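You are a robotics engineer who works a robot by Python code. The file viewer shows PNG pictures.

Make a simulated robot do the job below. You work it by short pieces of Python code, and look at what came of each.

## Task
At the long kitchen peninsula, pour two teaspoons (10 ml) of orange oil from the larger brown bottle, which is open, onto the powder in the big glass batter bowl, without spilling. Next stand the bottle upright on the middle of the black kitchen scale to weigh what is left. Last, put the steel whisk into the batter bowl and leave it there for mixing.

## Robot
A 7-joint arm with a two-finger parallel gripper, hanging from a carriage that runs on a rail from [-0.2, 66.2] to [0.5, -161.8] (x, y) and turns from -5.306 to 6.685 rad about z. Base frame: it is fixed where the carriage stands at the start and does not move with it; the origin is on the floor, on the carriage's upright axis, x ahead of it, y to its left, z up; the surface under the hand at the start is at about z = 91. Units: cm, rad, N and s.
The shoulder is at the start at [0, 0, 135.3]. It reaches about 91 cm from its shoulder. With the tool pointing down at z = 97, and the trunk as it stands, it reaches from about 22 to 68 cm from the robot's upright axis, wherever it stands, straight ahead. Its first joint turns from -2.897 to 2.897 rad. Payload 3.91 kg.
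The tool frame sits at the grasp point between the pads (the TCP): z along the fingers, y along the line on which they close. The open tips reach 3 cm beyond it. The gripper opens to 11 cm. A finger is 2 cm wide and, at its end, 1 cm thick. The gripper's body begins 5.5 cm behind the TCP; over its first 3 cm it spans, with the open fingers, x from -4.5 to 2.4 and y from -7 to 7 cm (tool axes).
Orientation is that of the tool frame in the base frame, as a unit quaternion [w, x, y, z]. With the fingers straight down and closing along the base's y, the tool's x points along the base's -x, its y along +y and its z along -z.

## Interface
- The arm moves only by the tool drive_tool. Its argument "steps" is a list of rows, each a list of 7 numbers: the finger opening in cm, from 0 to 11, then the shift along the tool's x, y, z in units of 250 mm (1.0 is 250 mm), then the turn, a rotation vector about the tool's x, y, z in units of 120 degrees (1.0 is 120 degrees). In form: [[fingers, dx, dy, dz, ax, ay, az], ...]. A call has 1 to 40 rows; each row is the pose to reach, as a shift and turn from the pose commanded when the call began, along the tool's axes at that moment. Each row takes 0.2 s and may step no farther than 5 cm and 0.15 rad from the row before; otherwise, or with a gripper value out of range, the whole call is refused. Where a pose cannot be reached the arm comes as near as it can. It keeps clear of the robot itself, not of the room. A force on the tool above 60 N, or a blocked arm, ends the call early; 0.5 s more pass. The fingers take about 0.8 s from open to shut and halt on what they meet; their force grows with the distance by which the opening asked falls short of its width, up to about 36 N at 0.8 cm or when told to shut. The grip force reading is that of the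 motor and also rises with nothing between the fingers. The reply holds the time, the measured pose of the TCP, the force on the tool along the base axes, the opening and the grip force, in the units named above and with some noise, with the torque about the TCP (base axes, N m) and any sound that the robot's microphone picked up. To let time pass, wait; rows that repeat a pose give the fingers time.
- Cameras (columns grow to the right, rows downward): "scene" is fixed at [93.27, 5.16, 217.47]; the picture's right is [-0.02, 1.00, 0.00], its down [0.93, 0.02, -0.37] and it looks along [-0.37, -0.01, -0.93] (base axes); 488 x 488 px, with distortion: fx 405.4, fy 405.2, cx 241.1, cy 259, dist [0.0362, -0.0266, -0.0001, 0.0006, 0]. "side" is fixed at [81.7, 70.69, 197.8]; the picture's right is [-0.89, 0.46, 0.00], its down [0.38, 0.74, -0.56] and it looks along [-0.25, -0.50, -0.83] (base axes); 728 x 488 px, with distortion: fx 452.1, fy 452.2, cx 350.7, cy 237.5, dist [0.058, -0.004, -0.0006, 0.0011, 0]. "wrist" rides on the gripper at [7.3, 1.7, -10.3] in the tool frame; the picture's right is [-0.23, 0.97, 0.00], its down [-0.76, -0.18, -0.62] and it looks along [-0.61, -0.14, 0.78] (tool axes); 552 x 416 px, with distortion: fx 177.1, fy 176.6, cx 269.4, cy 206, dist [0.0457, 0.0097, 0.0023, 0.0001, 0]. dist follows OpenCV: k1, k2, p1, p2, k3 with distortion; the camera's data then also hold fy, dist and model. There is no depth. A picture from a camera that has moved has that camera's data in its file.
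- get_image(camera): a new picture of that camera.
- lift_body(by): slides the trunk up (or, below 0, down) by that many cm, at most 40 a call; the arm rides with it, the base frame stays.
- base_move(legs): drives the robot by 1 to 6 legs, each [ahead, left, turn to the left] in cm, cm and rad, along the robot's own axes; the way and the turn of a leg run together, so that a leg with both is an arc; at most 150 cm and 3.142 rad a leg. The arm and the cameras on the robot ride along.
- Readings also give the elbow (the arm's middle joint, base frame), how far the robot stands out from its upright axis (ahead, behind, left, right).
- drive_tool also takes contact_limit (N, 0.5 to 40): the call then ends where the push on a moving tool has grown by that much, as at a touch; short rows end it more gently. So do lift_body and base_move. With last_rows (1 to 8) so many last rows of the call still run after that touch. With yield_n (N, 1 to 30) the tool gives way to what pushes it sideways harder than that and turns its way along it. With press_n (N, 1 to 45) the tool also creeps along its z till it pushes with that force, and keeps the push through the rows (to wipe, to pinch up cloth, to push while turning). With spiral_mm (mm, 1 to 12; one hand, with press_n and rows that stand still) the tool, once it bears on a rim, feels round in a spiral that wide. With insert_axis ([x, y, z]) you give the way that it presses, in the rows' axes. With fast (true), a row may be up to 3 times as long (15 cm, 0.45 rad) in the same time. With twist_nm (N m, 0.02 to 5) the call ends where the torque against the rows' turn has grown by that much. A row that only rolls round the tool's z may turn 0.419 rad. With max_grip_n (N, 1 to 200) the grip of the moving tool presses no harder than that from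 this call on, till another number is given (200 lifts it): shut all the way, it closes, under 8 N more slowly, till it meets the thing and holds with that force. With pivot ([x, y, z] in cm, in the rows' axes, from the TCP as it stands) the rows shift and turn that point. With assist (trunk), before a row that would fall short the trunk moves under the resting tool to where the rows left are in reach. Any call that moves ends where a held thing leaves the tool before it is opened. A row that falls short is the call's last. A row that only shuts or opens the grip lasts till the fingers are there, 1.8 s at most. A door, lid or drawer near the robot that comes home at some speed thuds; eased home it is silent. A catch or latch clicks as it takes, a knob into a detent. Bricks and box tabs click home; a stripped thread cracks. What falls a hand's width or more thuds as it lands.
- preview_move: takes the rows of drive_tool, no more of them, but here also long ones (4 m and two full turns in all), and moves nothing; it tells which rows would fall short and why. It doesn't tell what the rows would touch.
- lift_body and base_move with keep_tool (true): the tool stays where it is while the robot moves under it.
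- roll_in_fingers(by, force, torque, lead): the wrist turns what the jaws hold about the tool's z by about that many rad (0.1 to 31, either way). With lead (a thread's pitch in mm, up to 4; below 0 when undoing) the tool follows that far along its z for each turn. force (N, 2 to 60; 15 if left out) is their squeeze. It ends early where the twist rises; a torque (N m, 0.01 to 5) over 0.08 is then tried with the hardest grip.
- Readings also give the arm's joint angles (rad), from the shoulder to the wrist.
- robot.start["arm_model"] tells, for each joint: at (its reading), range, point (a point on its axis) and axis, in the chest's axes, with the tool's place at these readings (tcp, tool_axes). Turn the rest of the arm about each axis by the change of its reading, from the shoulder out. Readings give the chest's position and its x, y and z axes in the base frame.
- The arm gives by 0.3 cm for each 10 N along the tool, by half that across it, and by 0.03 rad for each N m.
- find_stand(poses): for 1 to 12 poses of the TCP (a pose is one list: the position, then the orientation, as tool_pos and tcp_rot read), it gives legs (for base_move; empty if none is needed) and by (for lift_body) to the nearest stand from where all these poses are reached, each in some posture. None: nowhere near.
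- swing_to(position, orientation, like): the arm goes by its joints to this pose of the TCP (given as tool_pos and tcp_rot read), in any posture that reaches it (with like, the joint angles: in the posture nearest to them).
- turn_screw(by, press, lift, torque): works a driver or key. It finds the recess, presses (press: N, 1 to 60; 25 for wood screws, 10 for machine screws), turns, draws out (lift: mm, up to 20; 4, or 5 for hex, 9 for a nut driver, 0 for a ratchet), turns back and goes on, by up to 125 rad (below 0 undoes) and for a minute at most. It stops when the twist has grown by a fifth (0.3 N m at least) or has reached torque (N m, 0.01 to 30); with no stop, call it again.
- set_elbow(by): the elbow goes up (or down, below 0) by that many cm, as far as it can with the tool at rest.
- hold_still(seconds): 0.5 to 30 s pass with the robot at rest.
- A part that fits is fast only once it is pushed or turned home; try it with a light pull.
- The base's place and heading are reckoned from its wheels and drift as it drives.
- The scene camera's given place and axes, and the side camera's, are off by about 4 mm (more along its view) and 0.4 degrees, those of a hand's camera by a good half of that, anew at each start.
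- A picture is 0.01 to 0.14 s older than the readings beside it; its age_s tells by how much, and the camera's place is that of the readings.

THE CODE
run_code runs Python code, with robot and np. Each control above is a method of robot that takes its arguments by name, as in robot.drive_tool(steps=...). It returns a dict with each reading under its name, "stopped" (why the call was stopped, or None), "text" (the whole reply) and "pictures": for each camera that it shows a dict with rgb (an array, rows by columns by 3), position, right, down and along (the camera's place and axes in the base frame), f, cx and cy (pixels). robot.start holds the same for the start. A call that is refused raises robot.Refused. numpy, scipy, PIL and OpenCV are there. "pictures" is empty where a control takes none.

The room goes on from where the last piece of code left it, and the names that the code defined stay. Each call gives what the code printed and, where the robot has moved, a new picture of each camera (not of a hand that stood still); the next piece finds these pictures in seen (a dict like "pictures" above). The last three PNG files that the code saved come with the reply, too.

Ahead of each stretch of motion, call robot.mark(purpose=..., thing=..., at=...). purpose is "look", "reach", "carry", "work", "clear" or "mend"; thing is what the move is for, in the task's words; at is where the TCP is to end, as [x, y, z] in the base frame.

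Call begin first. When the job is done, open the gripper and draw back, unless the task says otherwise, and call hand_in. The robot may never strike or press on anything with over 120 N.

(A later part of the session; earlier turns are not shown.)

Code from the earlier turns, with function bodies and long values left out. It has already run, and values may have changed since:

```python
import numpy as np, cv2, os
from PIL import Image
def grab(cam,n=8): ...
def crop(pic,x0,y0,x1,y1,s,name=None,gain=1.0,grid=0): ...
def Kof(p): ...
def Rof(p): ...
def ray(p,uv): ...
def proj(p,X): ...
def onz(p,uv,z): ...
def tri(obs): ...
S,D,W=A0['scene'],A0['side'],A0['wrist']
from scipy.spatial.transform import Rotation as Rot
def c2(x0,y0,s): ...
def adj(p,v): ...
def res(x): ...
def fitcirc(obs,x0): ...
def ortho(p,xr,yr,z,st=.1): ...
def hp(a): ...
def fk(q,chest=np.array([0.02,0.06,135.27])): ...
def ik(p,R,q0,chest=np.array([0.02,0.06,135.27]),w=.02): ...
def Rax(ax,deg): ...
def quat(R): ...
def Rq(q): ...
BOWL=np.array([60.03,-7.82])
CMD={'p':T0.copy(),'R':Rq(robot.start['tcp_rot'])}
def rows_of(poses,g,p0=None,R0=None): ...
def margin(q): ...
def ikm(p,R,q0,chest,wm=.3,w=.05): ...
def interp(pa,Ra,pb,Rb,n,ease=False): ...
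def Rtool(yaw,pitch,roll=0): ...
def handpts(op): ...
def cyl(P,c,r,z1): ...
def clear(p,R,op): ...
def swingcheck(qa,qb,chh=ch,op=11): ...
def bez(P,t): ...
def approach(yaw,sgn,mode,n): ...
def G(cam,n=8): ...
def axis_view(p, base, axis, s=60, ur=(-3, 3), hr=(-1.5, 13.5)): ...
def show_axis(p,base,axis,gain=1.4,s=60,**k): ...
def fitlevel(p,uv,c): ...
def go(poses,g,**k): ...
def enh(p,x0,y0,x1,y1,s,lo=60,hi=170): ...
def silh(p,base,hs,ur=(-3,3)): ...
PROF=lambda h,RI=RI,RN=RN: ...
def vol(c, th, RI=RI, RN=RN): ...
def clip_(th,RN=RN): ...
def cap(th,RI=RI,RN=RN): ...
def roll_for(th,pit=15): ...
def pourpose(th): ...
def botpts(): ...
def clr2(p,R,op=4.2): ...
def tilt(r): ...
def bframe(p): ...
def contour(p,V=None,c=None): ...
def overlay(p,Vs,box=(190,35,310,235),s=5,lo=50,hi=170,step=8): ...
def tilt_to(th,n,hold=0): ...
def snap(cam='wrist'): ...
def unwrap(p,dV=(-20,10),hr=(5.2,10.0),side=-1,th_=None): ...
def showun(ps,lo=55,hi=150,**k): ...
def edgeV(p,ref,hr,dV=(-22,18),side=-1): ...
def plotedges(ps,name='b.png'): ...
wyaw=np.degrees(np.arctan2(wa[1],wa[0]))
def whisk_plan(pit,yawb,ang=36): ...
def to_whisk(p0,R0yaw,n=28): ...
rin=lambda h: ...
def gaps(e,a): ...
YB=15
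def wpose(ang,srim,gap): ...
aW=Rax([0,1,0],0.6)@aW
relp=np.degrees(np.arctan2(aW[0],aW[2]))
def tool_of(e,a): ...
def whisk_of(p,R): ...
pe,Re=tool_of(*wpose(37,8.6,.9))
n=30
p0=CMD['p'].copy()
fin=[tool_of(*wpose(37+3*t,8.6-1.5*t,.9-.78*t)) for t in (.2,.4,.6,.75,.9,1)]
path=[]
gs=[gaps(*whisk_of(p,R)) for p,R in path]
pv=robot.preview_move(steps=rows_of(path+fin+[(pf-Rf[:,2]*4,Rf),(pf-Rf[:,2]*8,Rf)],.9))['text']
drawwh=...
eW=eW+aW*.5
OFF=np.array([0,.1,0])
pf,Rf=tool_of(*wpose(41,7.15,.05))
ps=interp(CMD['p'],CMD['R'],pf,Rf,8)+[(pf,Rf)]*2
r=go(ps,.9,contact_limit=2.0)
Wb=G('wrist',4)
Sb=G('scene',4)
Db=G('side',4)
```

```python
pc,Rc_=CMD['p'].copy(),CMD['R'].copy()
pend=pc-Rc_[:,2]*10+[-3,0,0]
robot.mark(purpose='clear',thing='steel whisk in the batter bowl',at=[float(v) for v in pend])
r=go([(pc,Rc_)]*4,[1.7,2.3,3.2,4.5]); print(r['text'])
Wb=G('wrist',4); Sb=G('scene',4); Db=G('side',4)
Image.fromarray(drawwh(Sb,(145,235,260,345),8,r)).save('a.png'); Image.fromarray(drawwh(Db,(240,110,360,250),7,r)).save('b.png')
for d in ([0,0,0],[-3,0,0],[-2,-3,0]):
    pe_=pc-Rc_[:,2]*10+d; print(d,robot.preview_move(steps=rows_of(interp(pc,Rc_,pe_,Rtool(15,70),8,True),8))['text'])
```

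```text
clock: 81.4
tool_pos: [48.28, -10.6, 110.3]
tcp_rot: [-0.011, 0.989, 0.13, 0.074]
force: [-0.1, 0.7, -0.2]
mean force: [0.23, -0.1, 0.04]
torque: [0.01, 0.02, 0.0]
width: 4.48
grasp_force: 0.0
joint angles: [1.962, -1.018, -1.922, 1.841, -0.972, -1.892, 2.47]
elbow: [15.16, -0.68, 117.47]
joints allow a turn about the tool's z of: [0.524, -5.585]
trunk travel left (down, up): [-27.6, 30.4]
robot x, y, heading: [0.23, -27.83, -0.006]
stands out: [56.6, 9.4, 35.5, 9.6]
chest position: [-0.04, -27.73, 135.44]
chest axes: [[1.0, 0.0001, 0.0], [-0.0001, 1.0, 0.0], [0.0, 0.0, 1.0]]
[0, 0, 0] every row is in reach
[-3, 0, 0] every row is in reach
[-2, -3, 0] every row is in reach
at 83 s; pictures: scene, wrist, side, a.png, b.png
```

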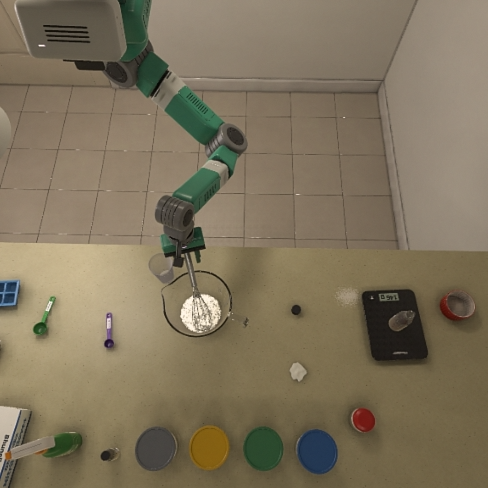

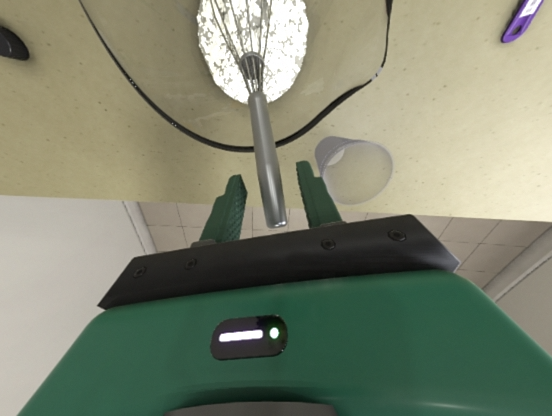

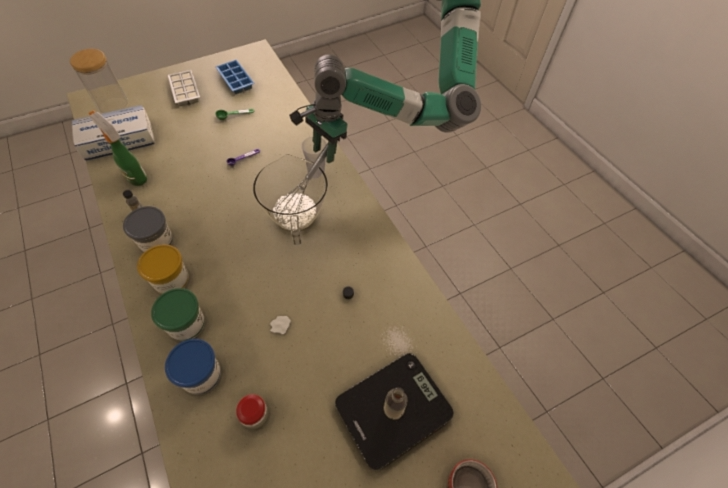

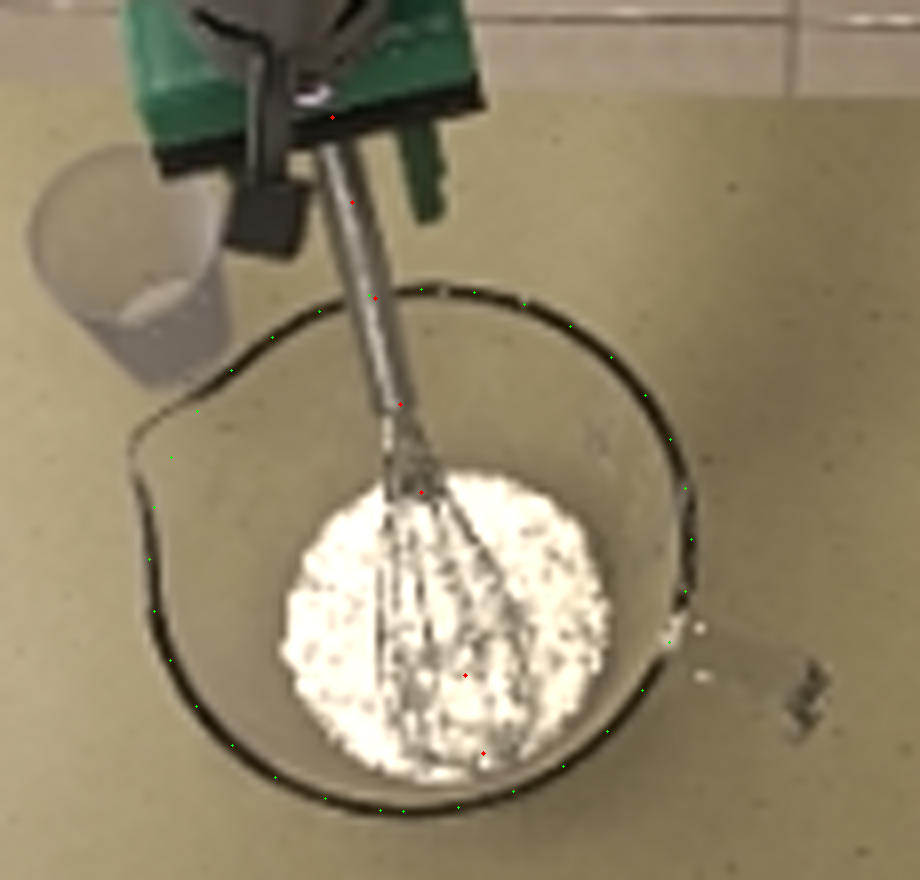

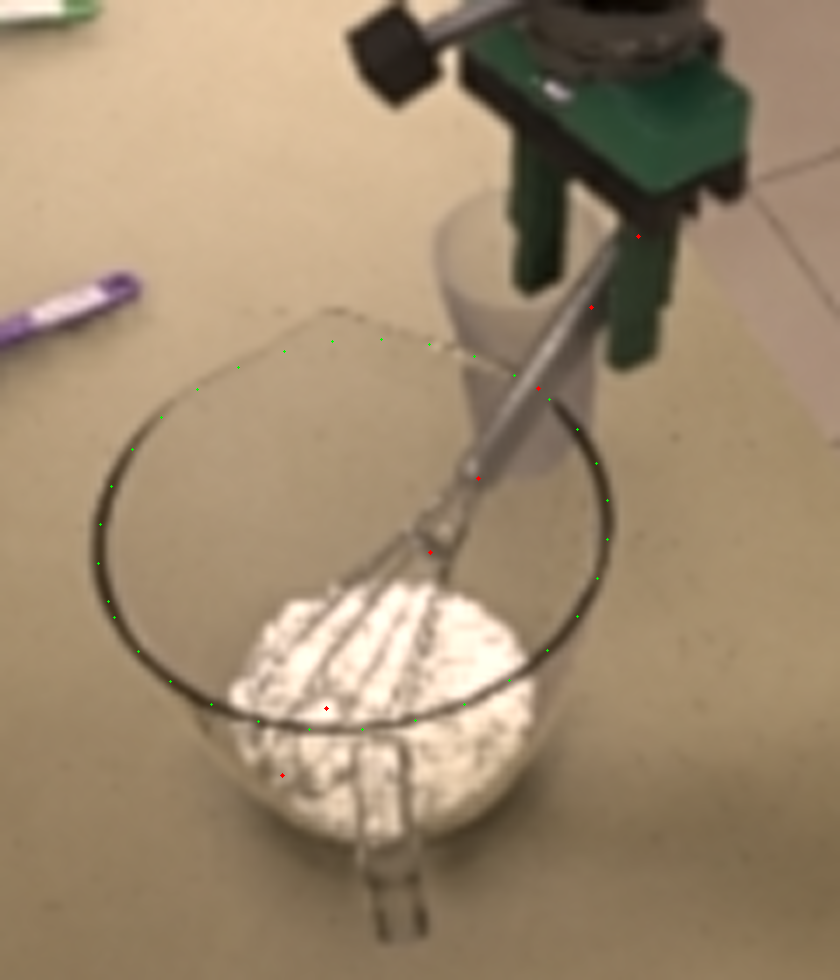

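```python
pend=pc-Rc_[:,2]*13+[-5,-1,0]; Rend=Rtool(15,66)
ps=[]
for t in np.arange(1,11)/10:
    s=t*t*(3-2*t); ps.append((bez([pc,pc-Rc_[:,2]*9,pend],s),Rc_@Rot.from_rotvec(Rot.from_matrix(Rc_.T@Rend).as_rotvec()*s).as_matrix()))
g=list(np.linspace(5,11,10))
pv=robot.preview_move(steps=rows_of(ps,g))['text']; print(pv)
if pv.startswith('every row'):
    robot.mark(purpose='clear',thing='steel whisk in the batter bowl',at=[float(v) for v in pend])
    r=go(ps,g); print(r['text'])
    Se=G('scene',10); De=G('side',10); We=G('wrist',6)
    def df(a,b):
        x=a['f32'];y=b['f32']; y=y*(np.median(x.reshape(-1,3),0)/np.median(y.reshape(-1,3),0)); return np.clip(128+(y-x)*3,0,255).astype(np.uint8)
    Image.fromarray(np.hstack([df(S,Se),df(D,De)])).save('a.png')
    Image.fromarray(np.hstack([crop(De,230,120,370,270,5,None,1.1),crop(De,325,330,465,480,5,None,1.5)])).save('b.png')
    crop(We,100,0,450,250,3,'c.png',1.0)
```

```text
every row is in reach
clock: 85.7
tool_pos: [41.42, -12.28, 123.38]
tcp_rot: [-0.026, 0.971, 0.129, 0.201]
force: [0.9, 0.2, -0.5]
torque: [0.02, -0.01, 0.0]
width: 10.98
grasp_force: 0.0
joint angles: [1.85, -1.096, -2.091, 2.257, -1.082, -2.016, 2.288]
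elbow: [12.41, 2.55, 120.78]
joints allow a turn about the tool's z of: [0.698, -5.236]
trunk travel left (down, up): [-27.6, 30.4]
robot x, y, heading: [0.23, -27.83, -0.006]
stands out: [46.3, 9.4, 38.8, 9.4]
chest position: [-0.04, -27.73, 135.42]
chest axes: [[1.0, 0.0, 0.0], [0.0, 1.0, 0.0], [0.0, 0.0, 1.0]]
at 86 s; pictures: scene, wrist, side, a.png, b.png, c.png
```

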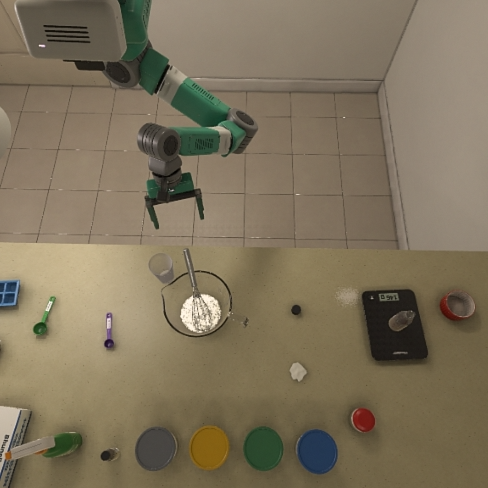

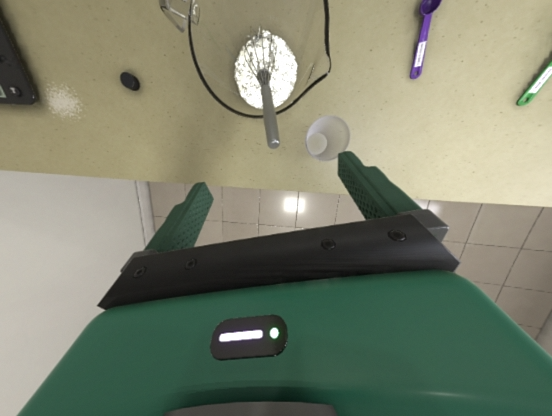

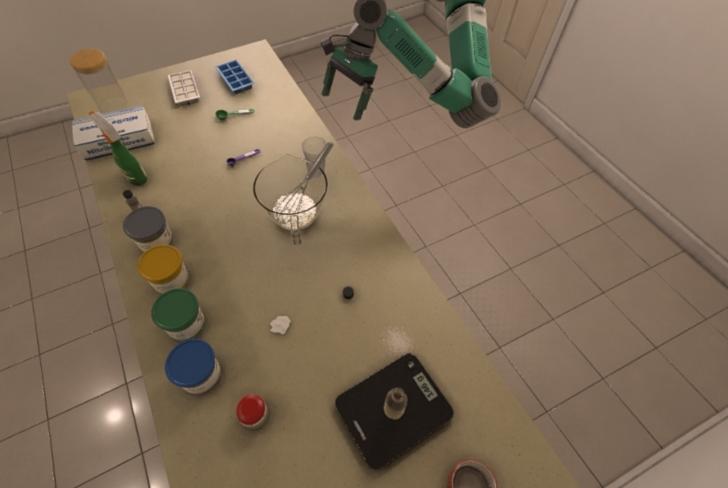

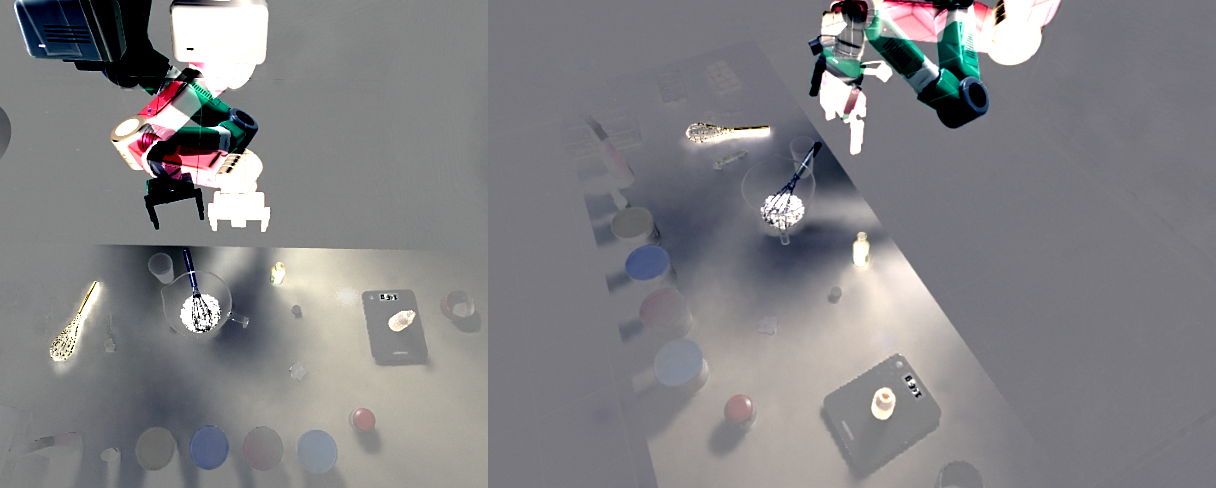

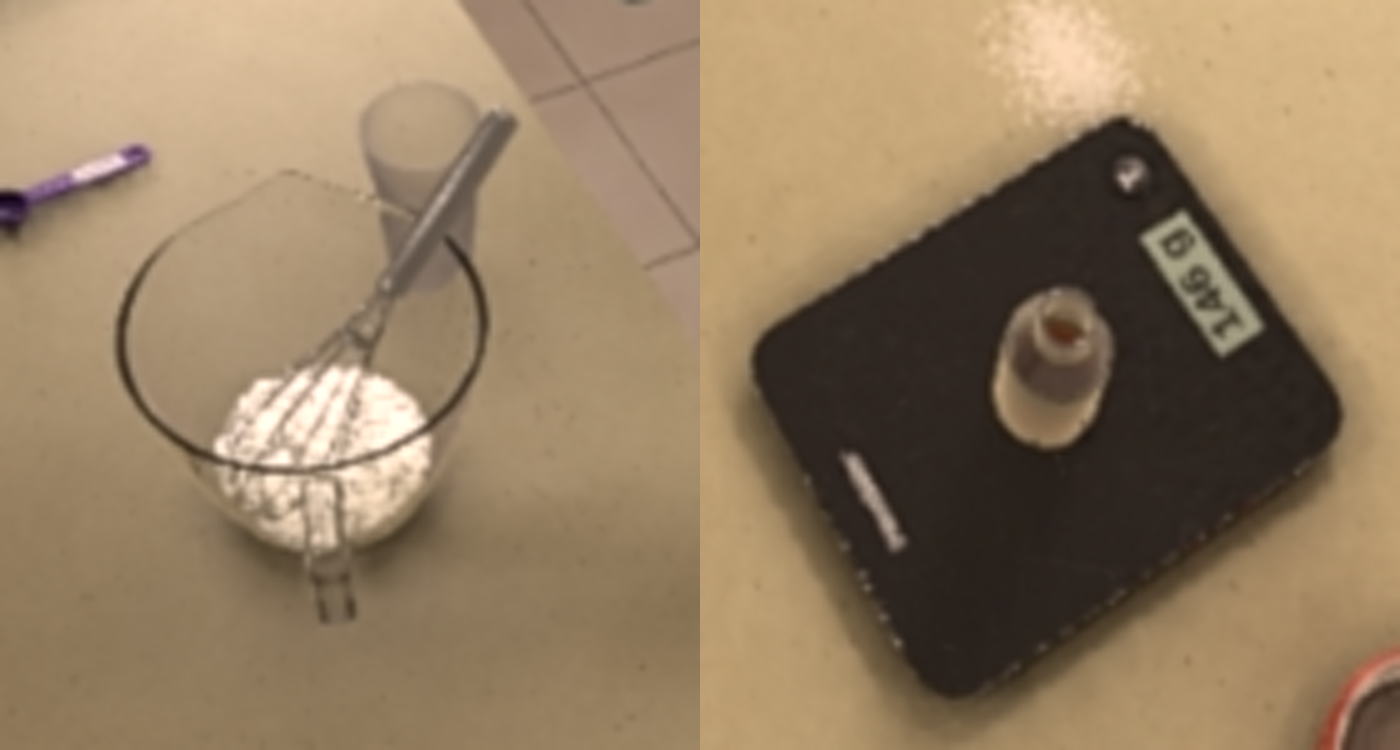

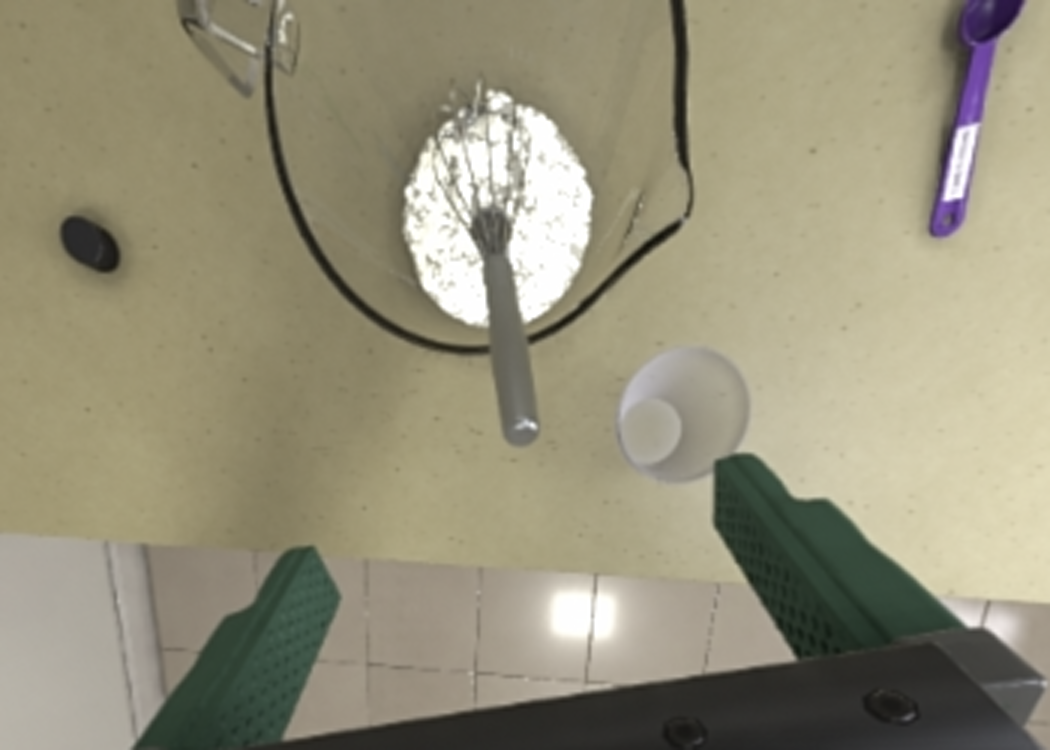

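Request:
hand_in()

```text
Handed in.
```

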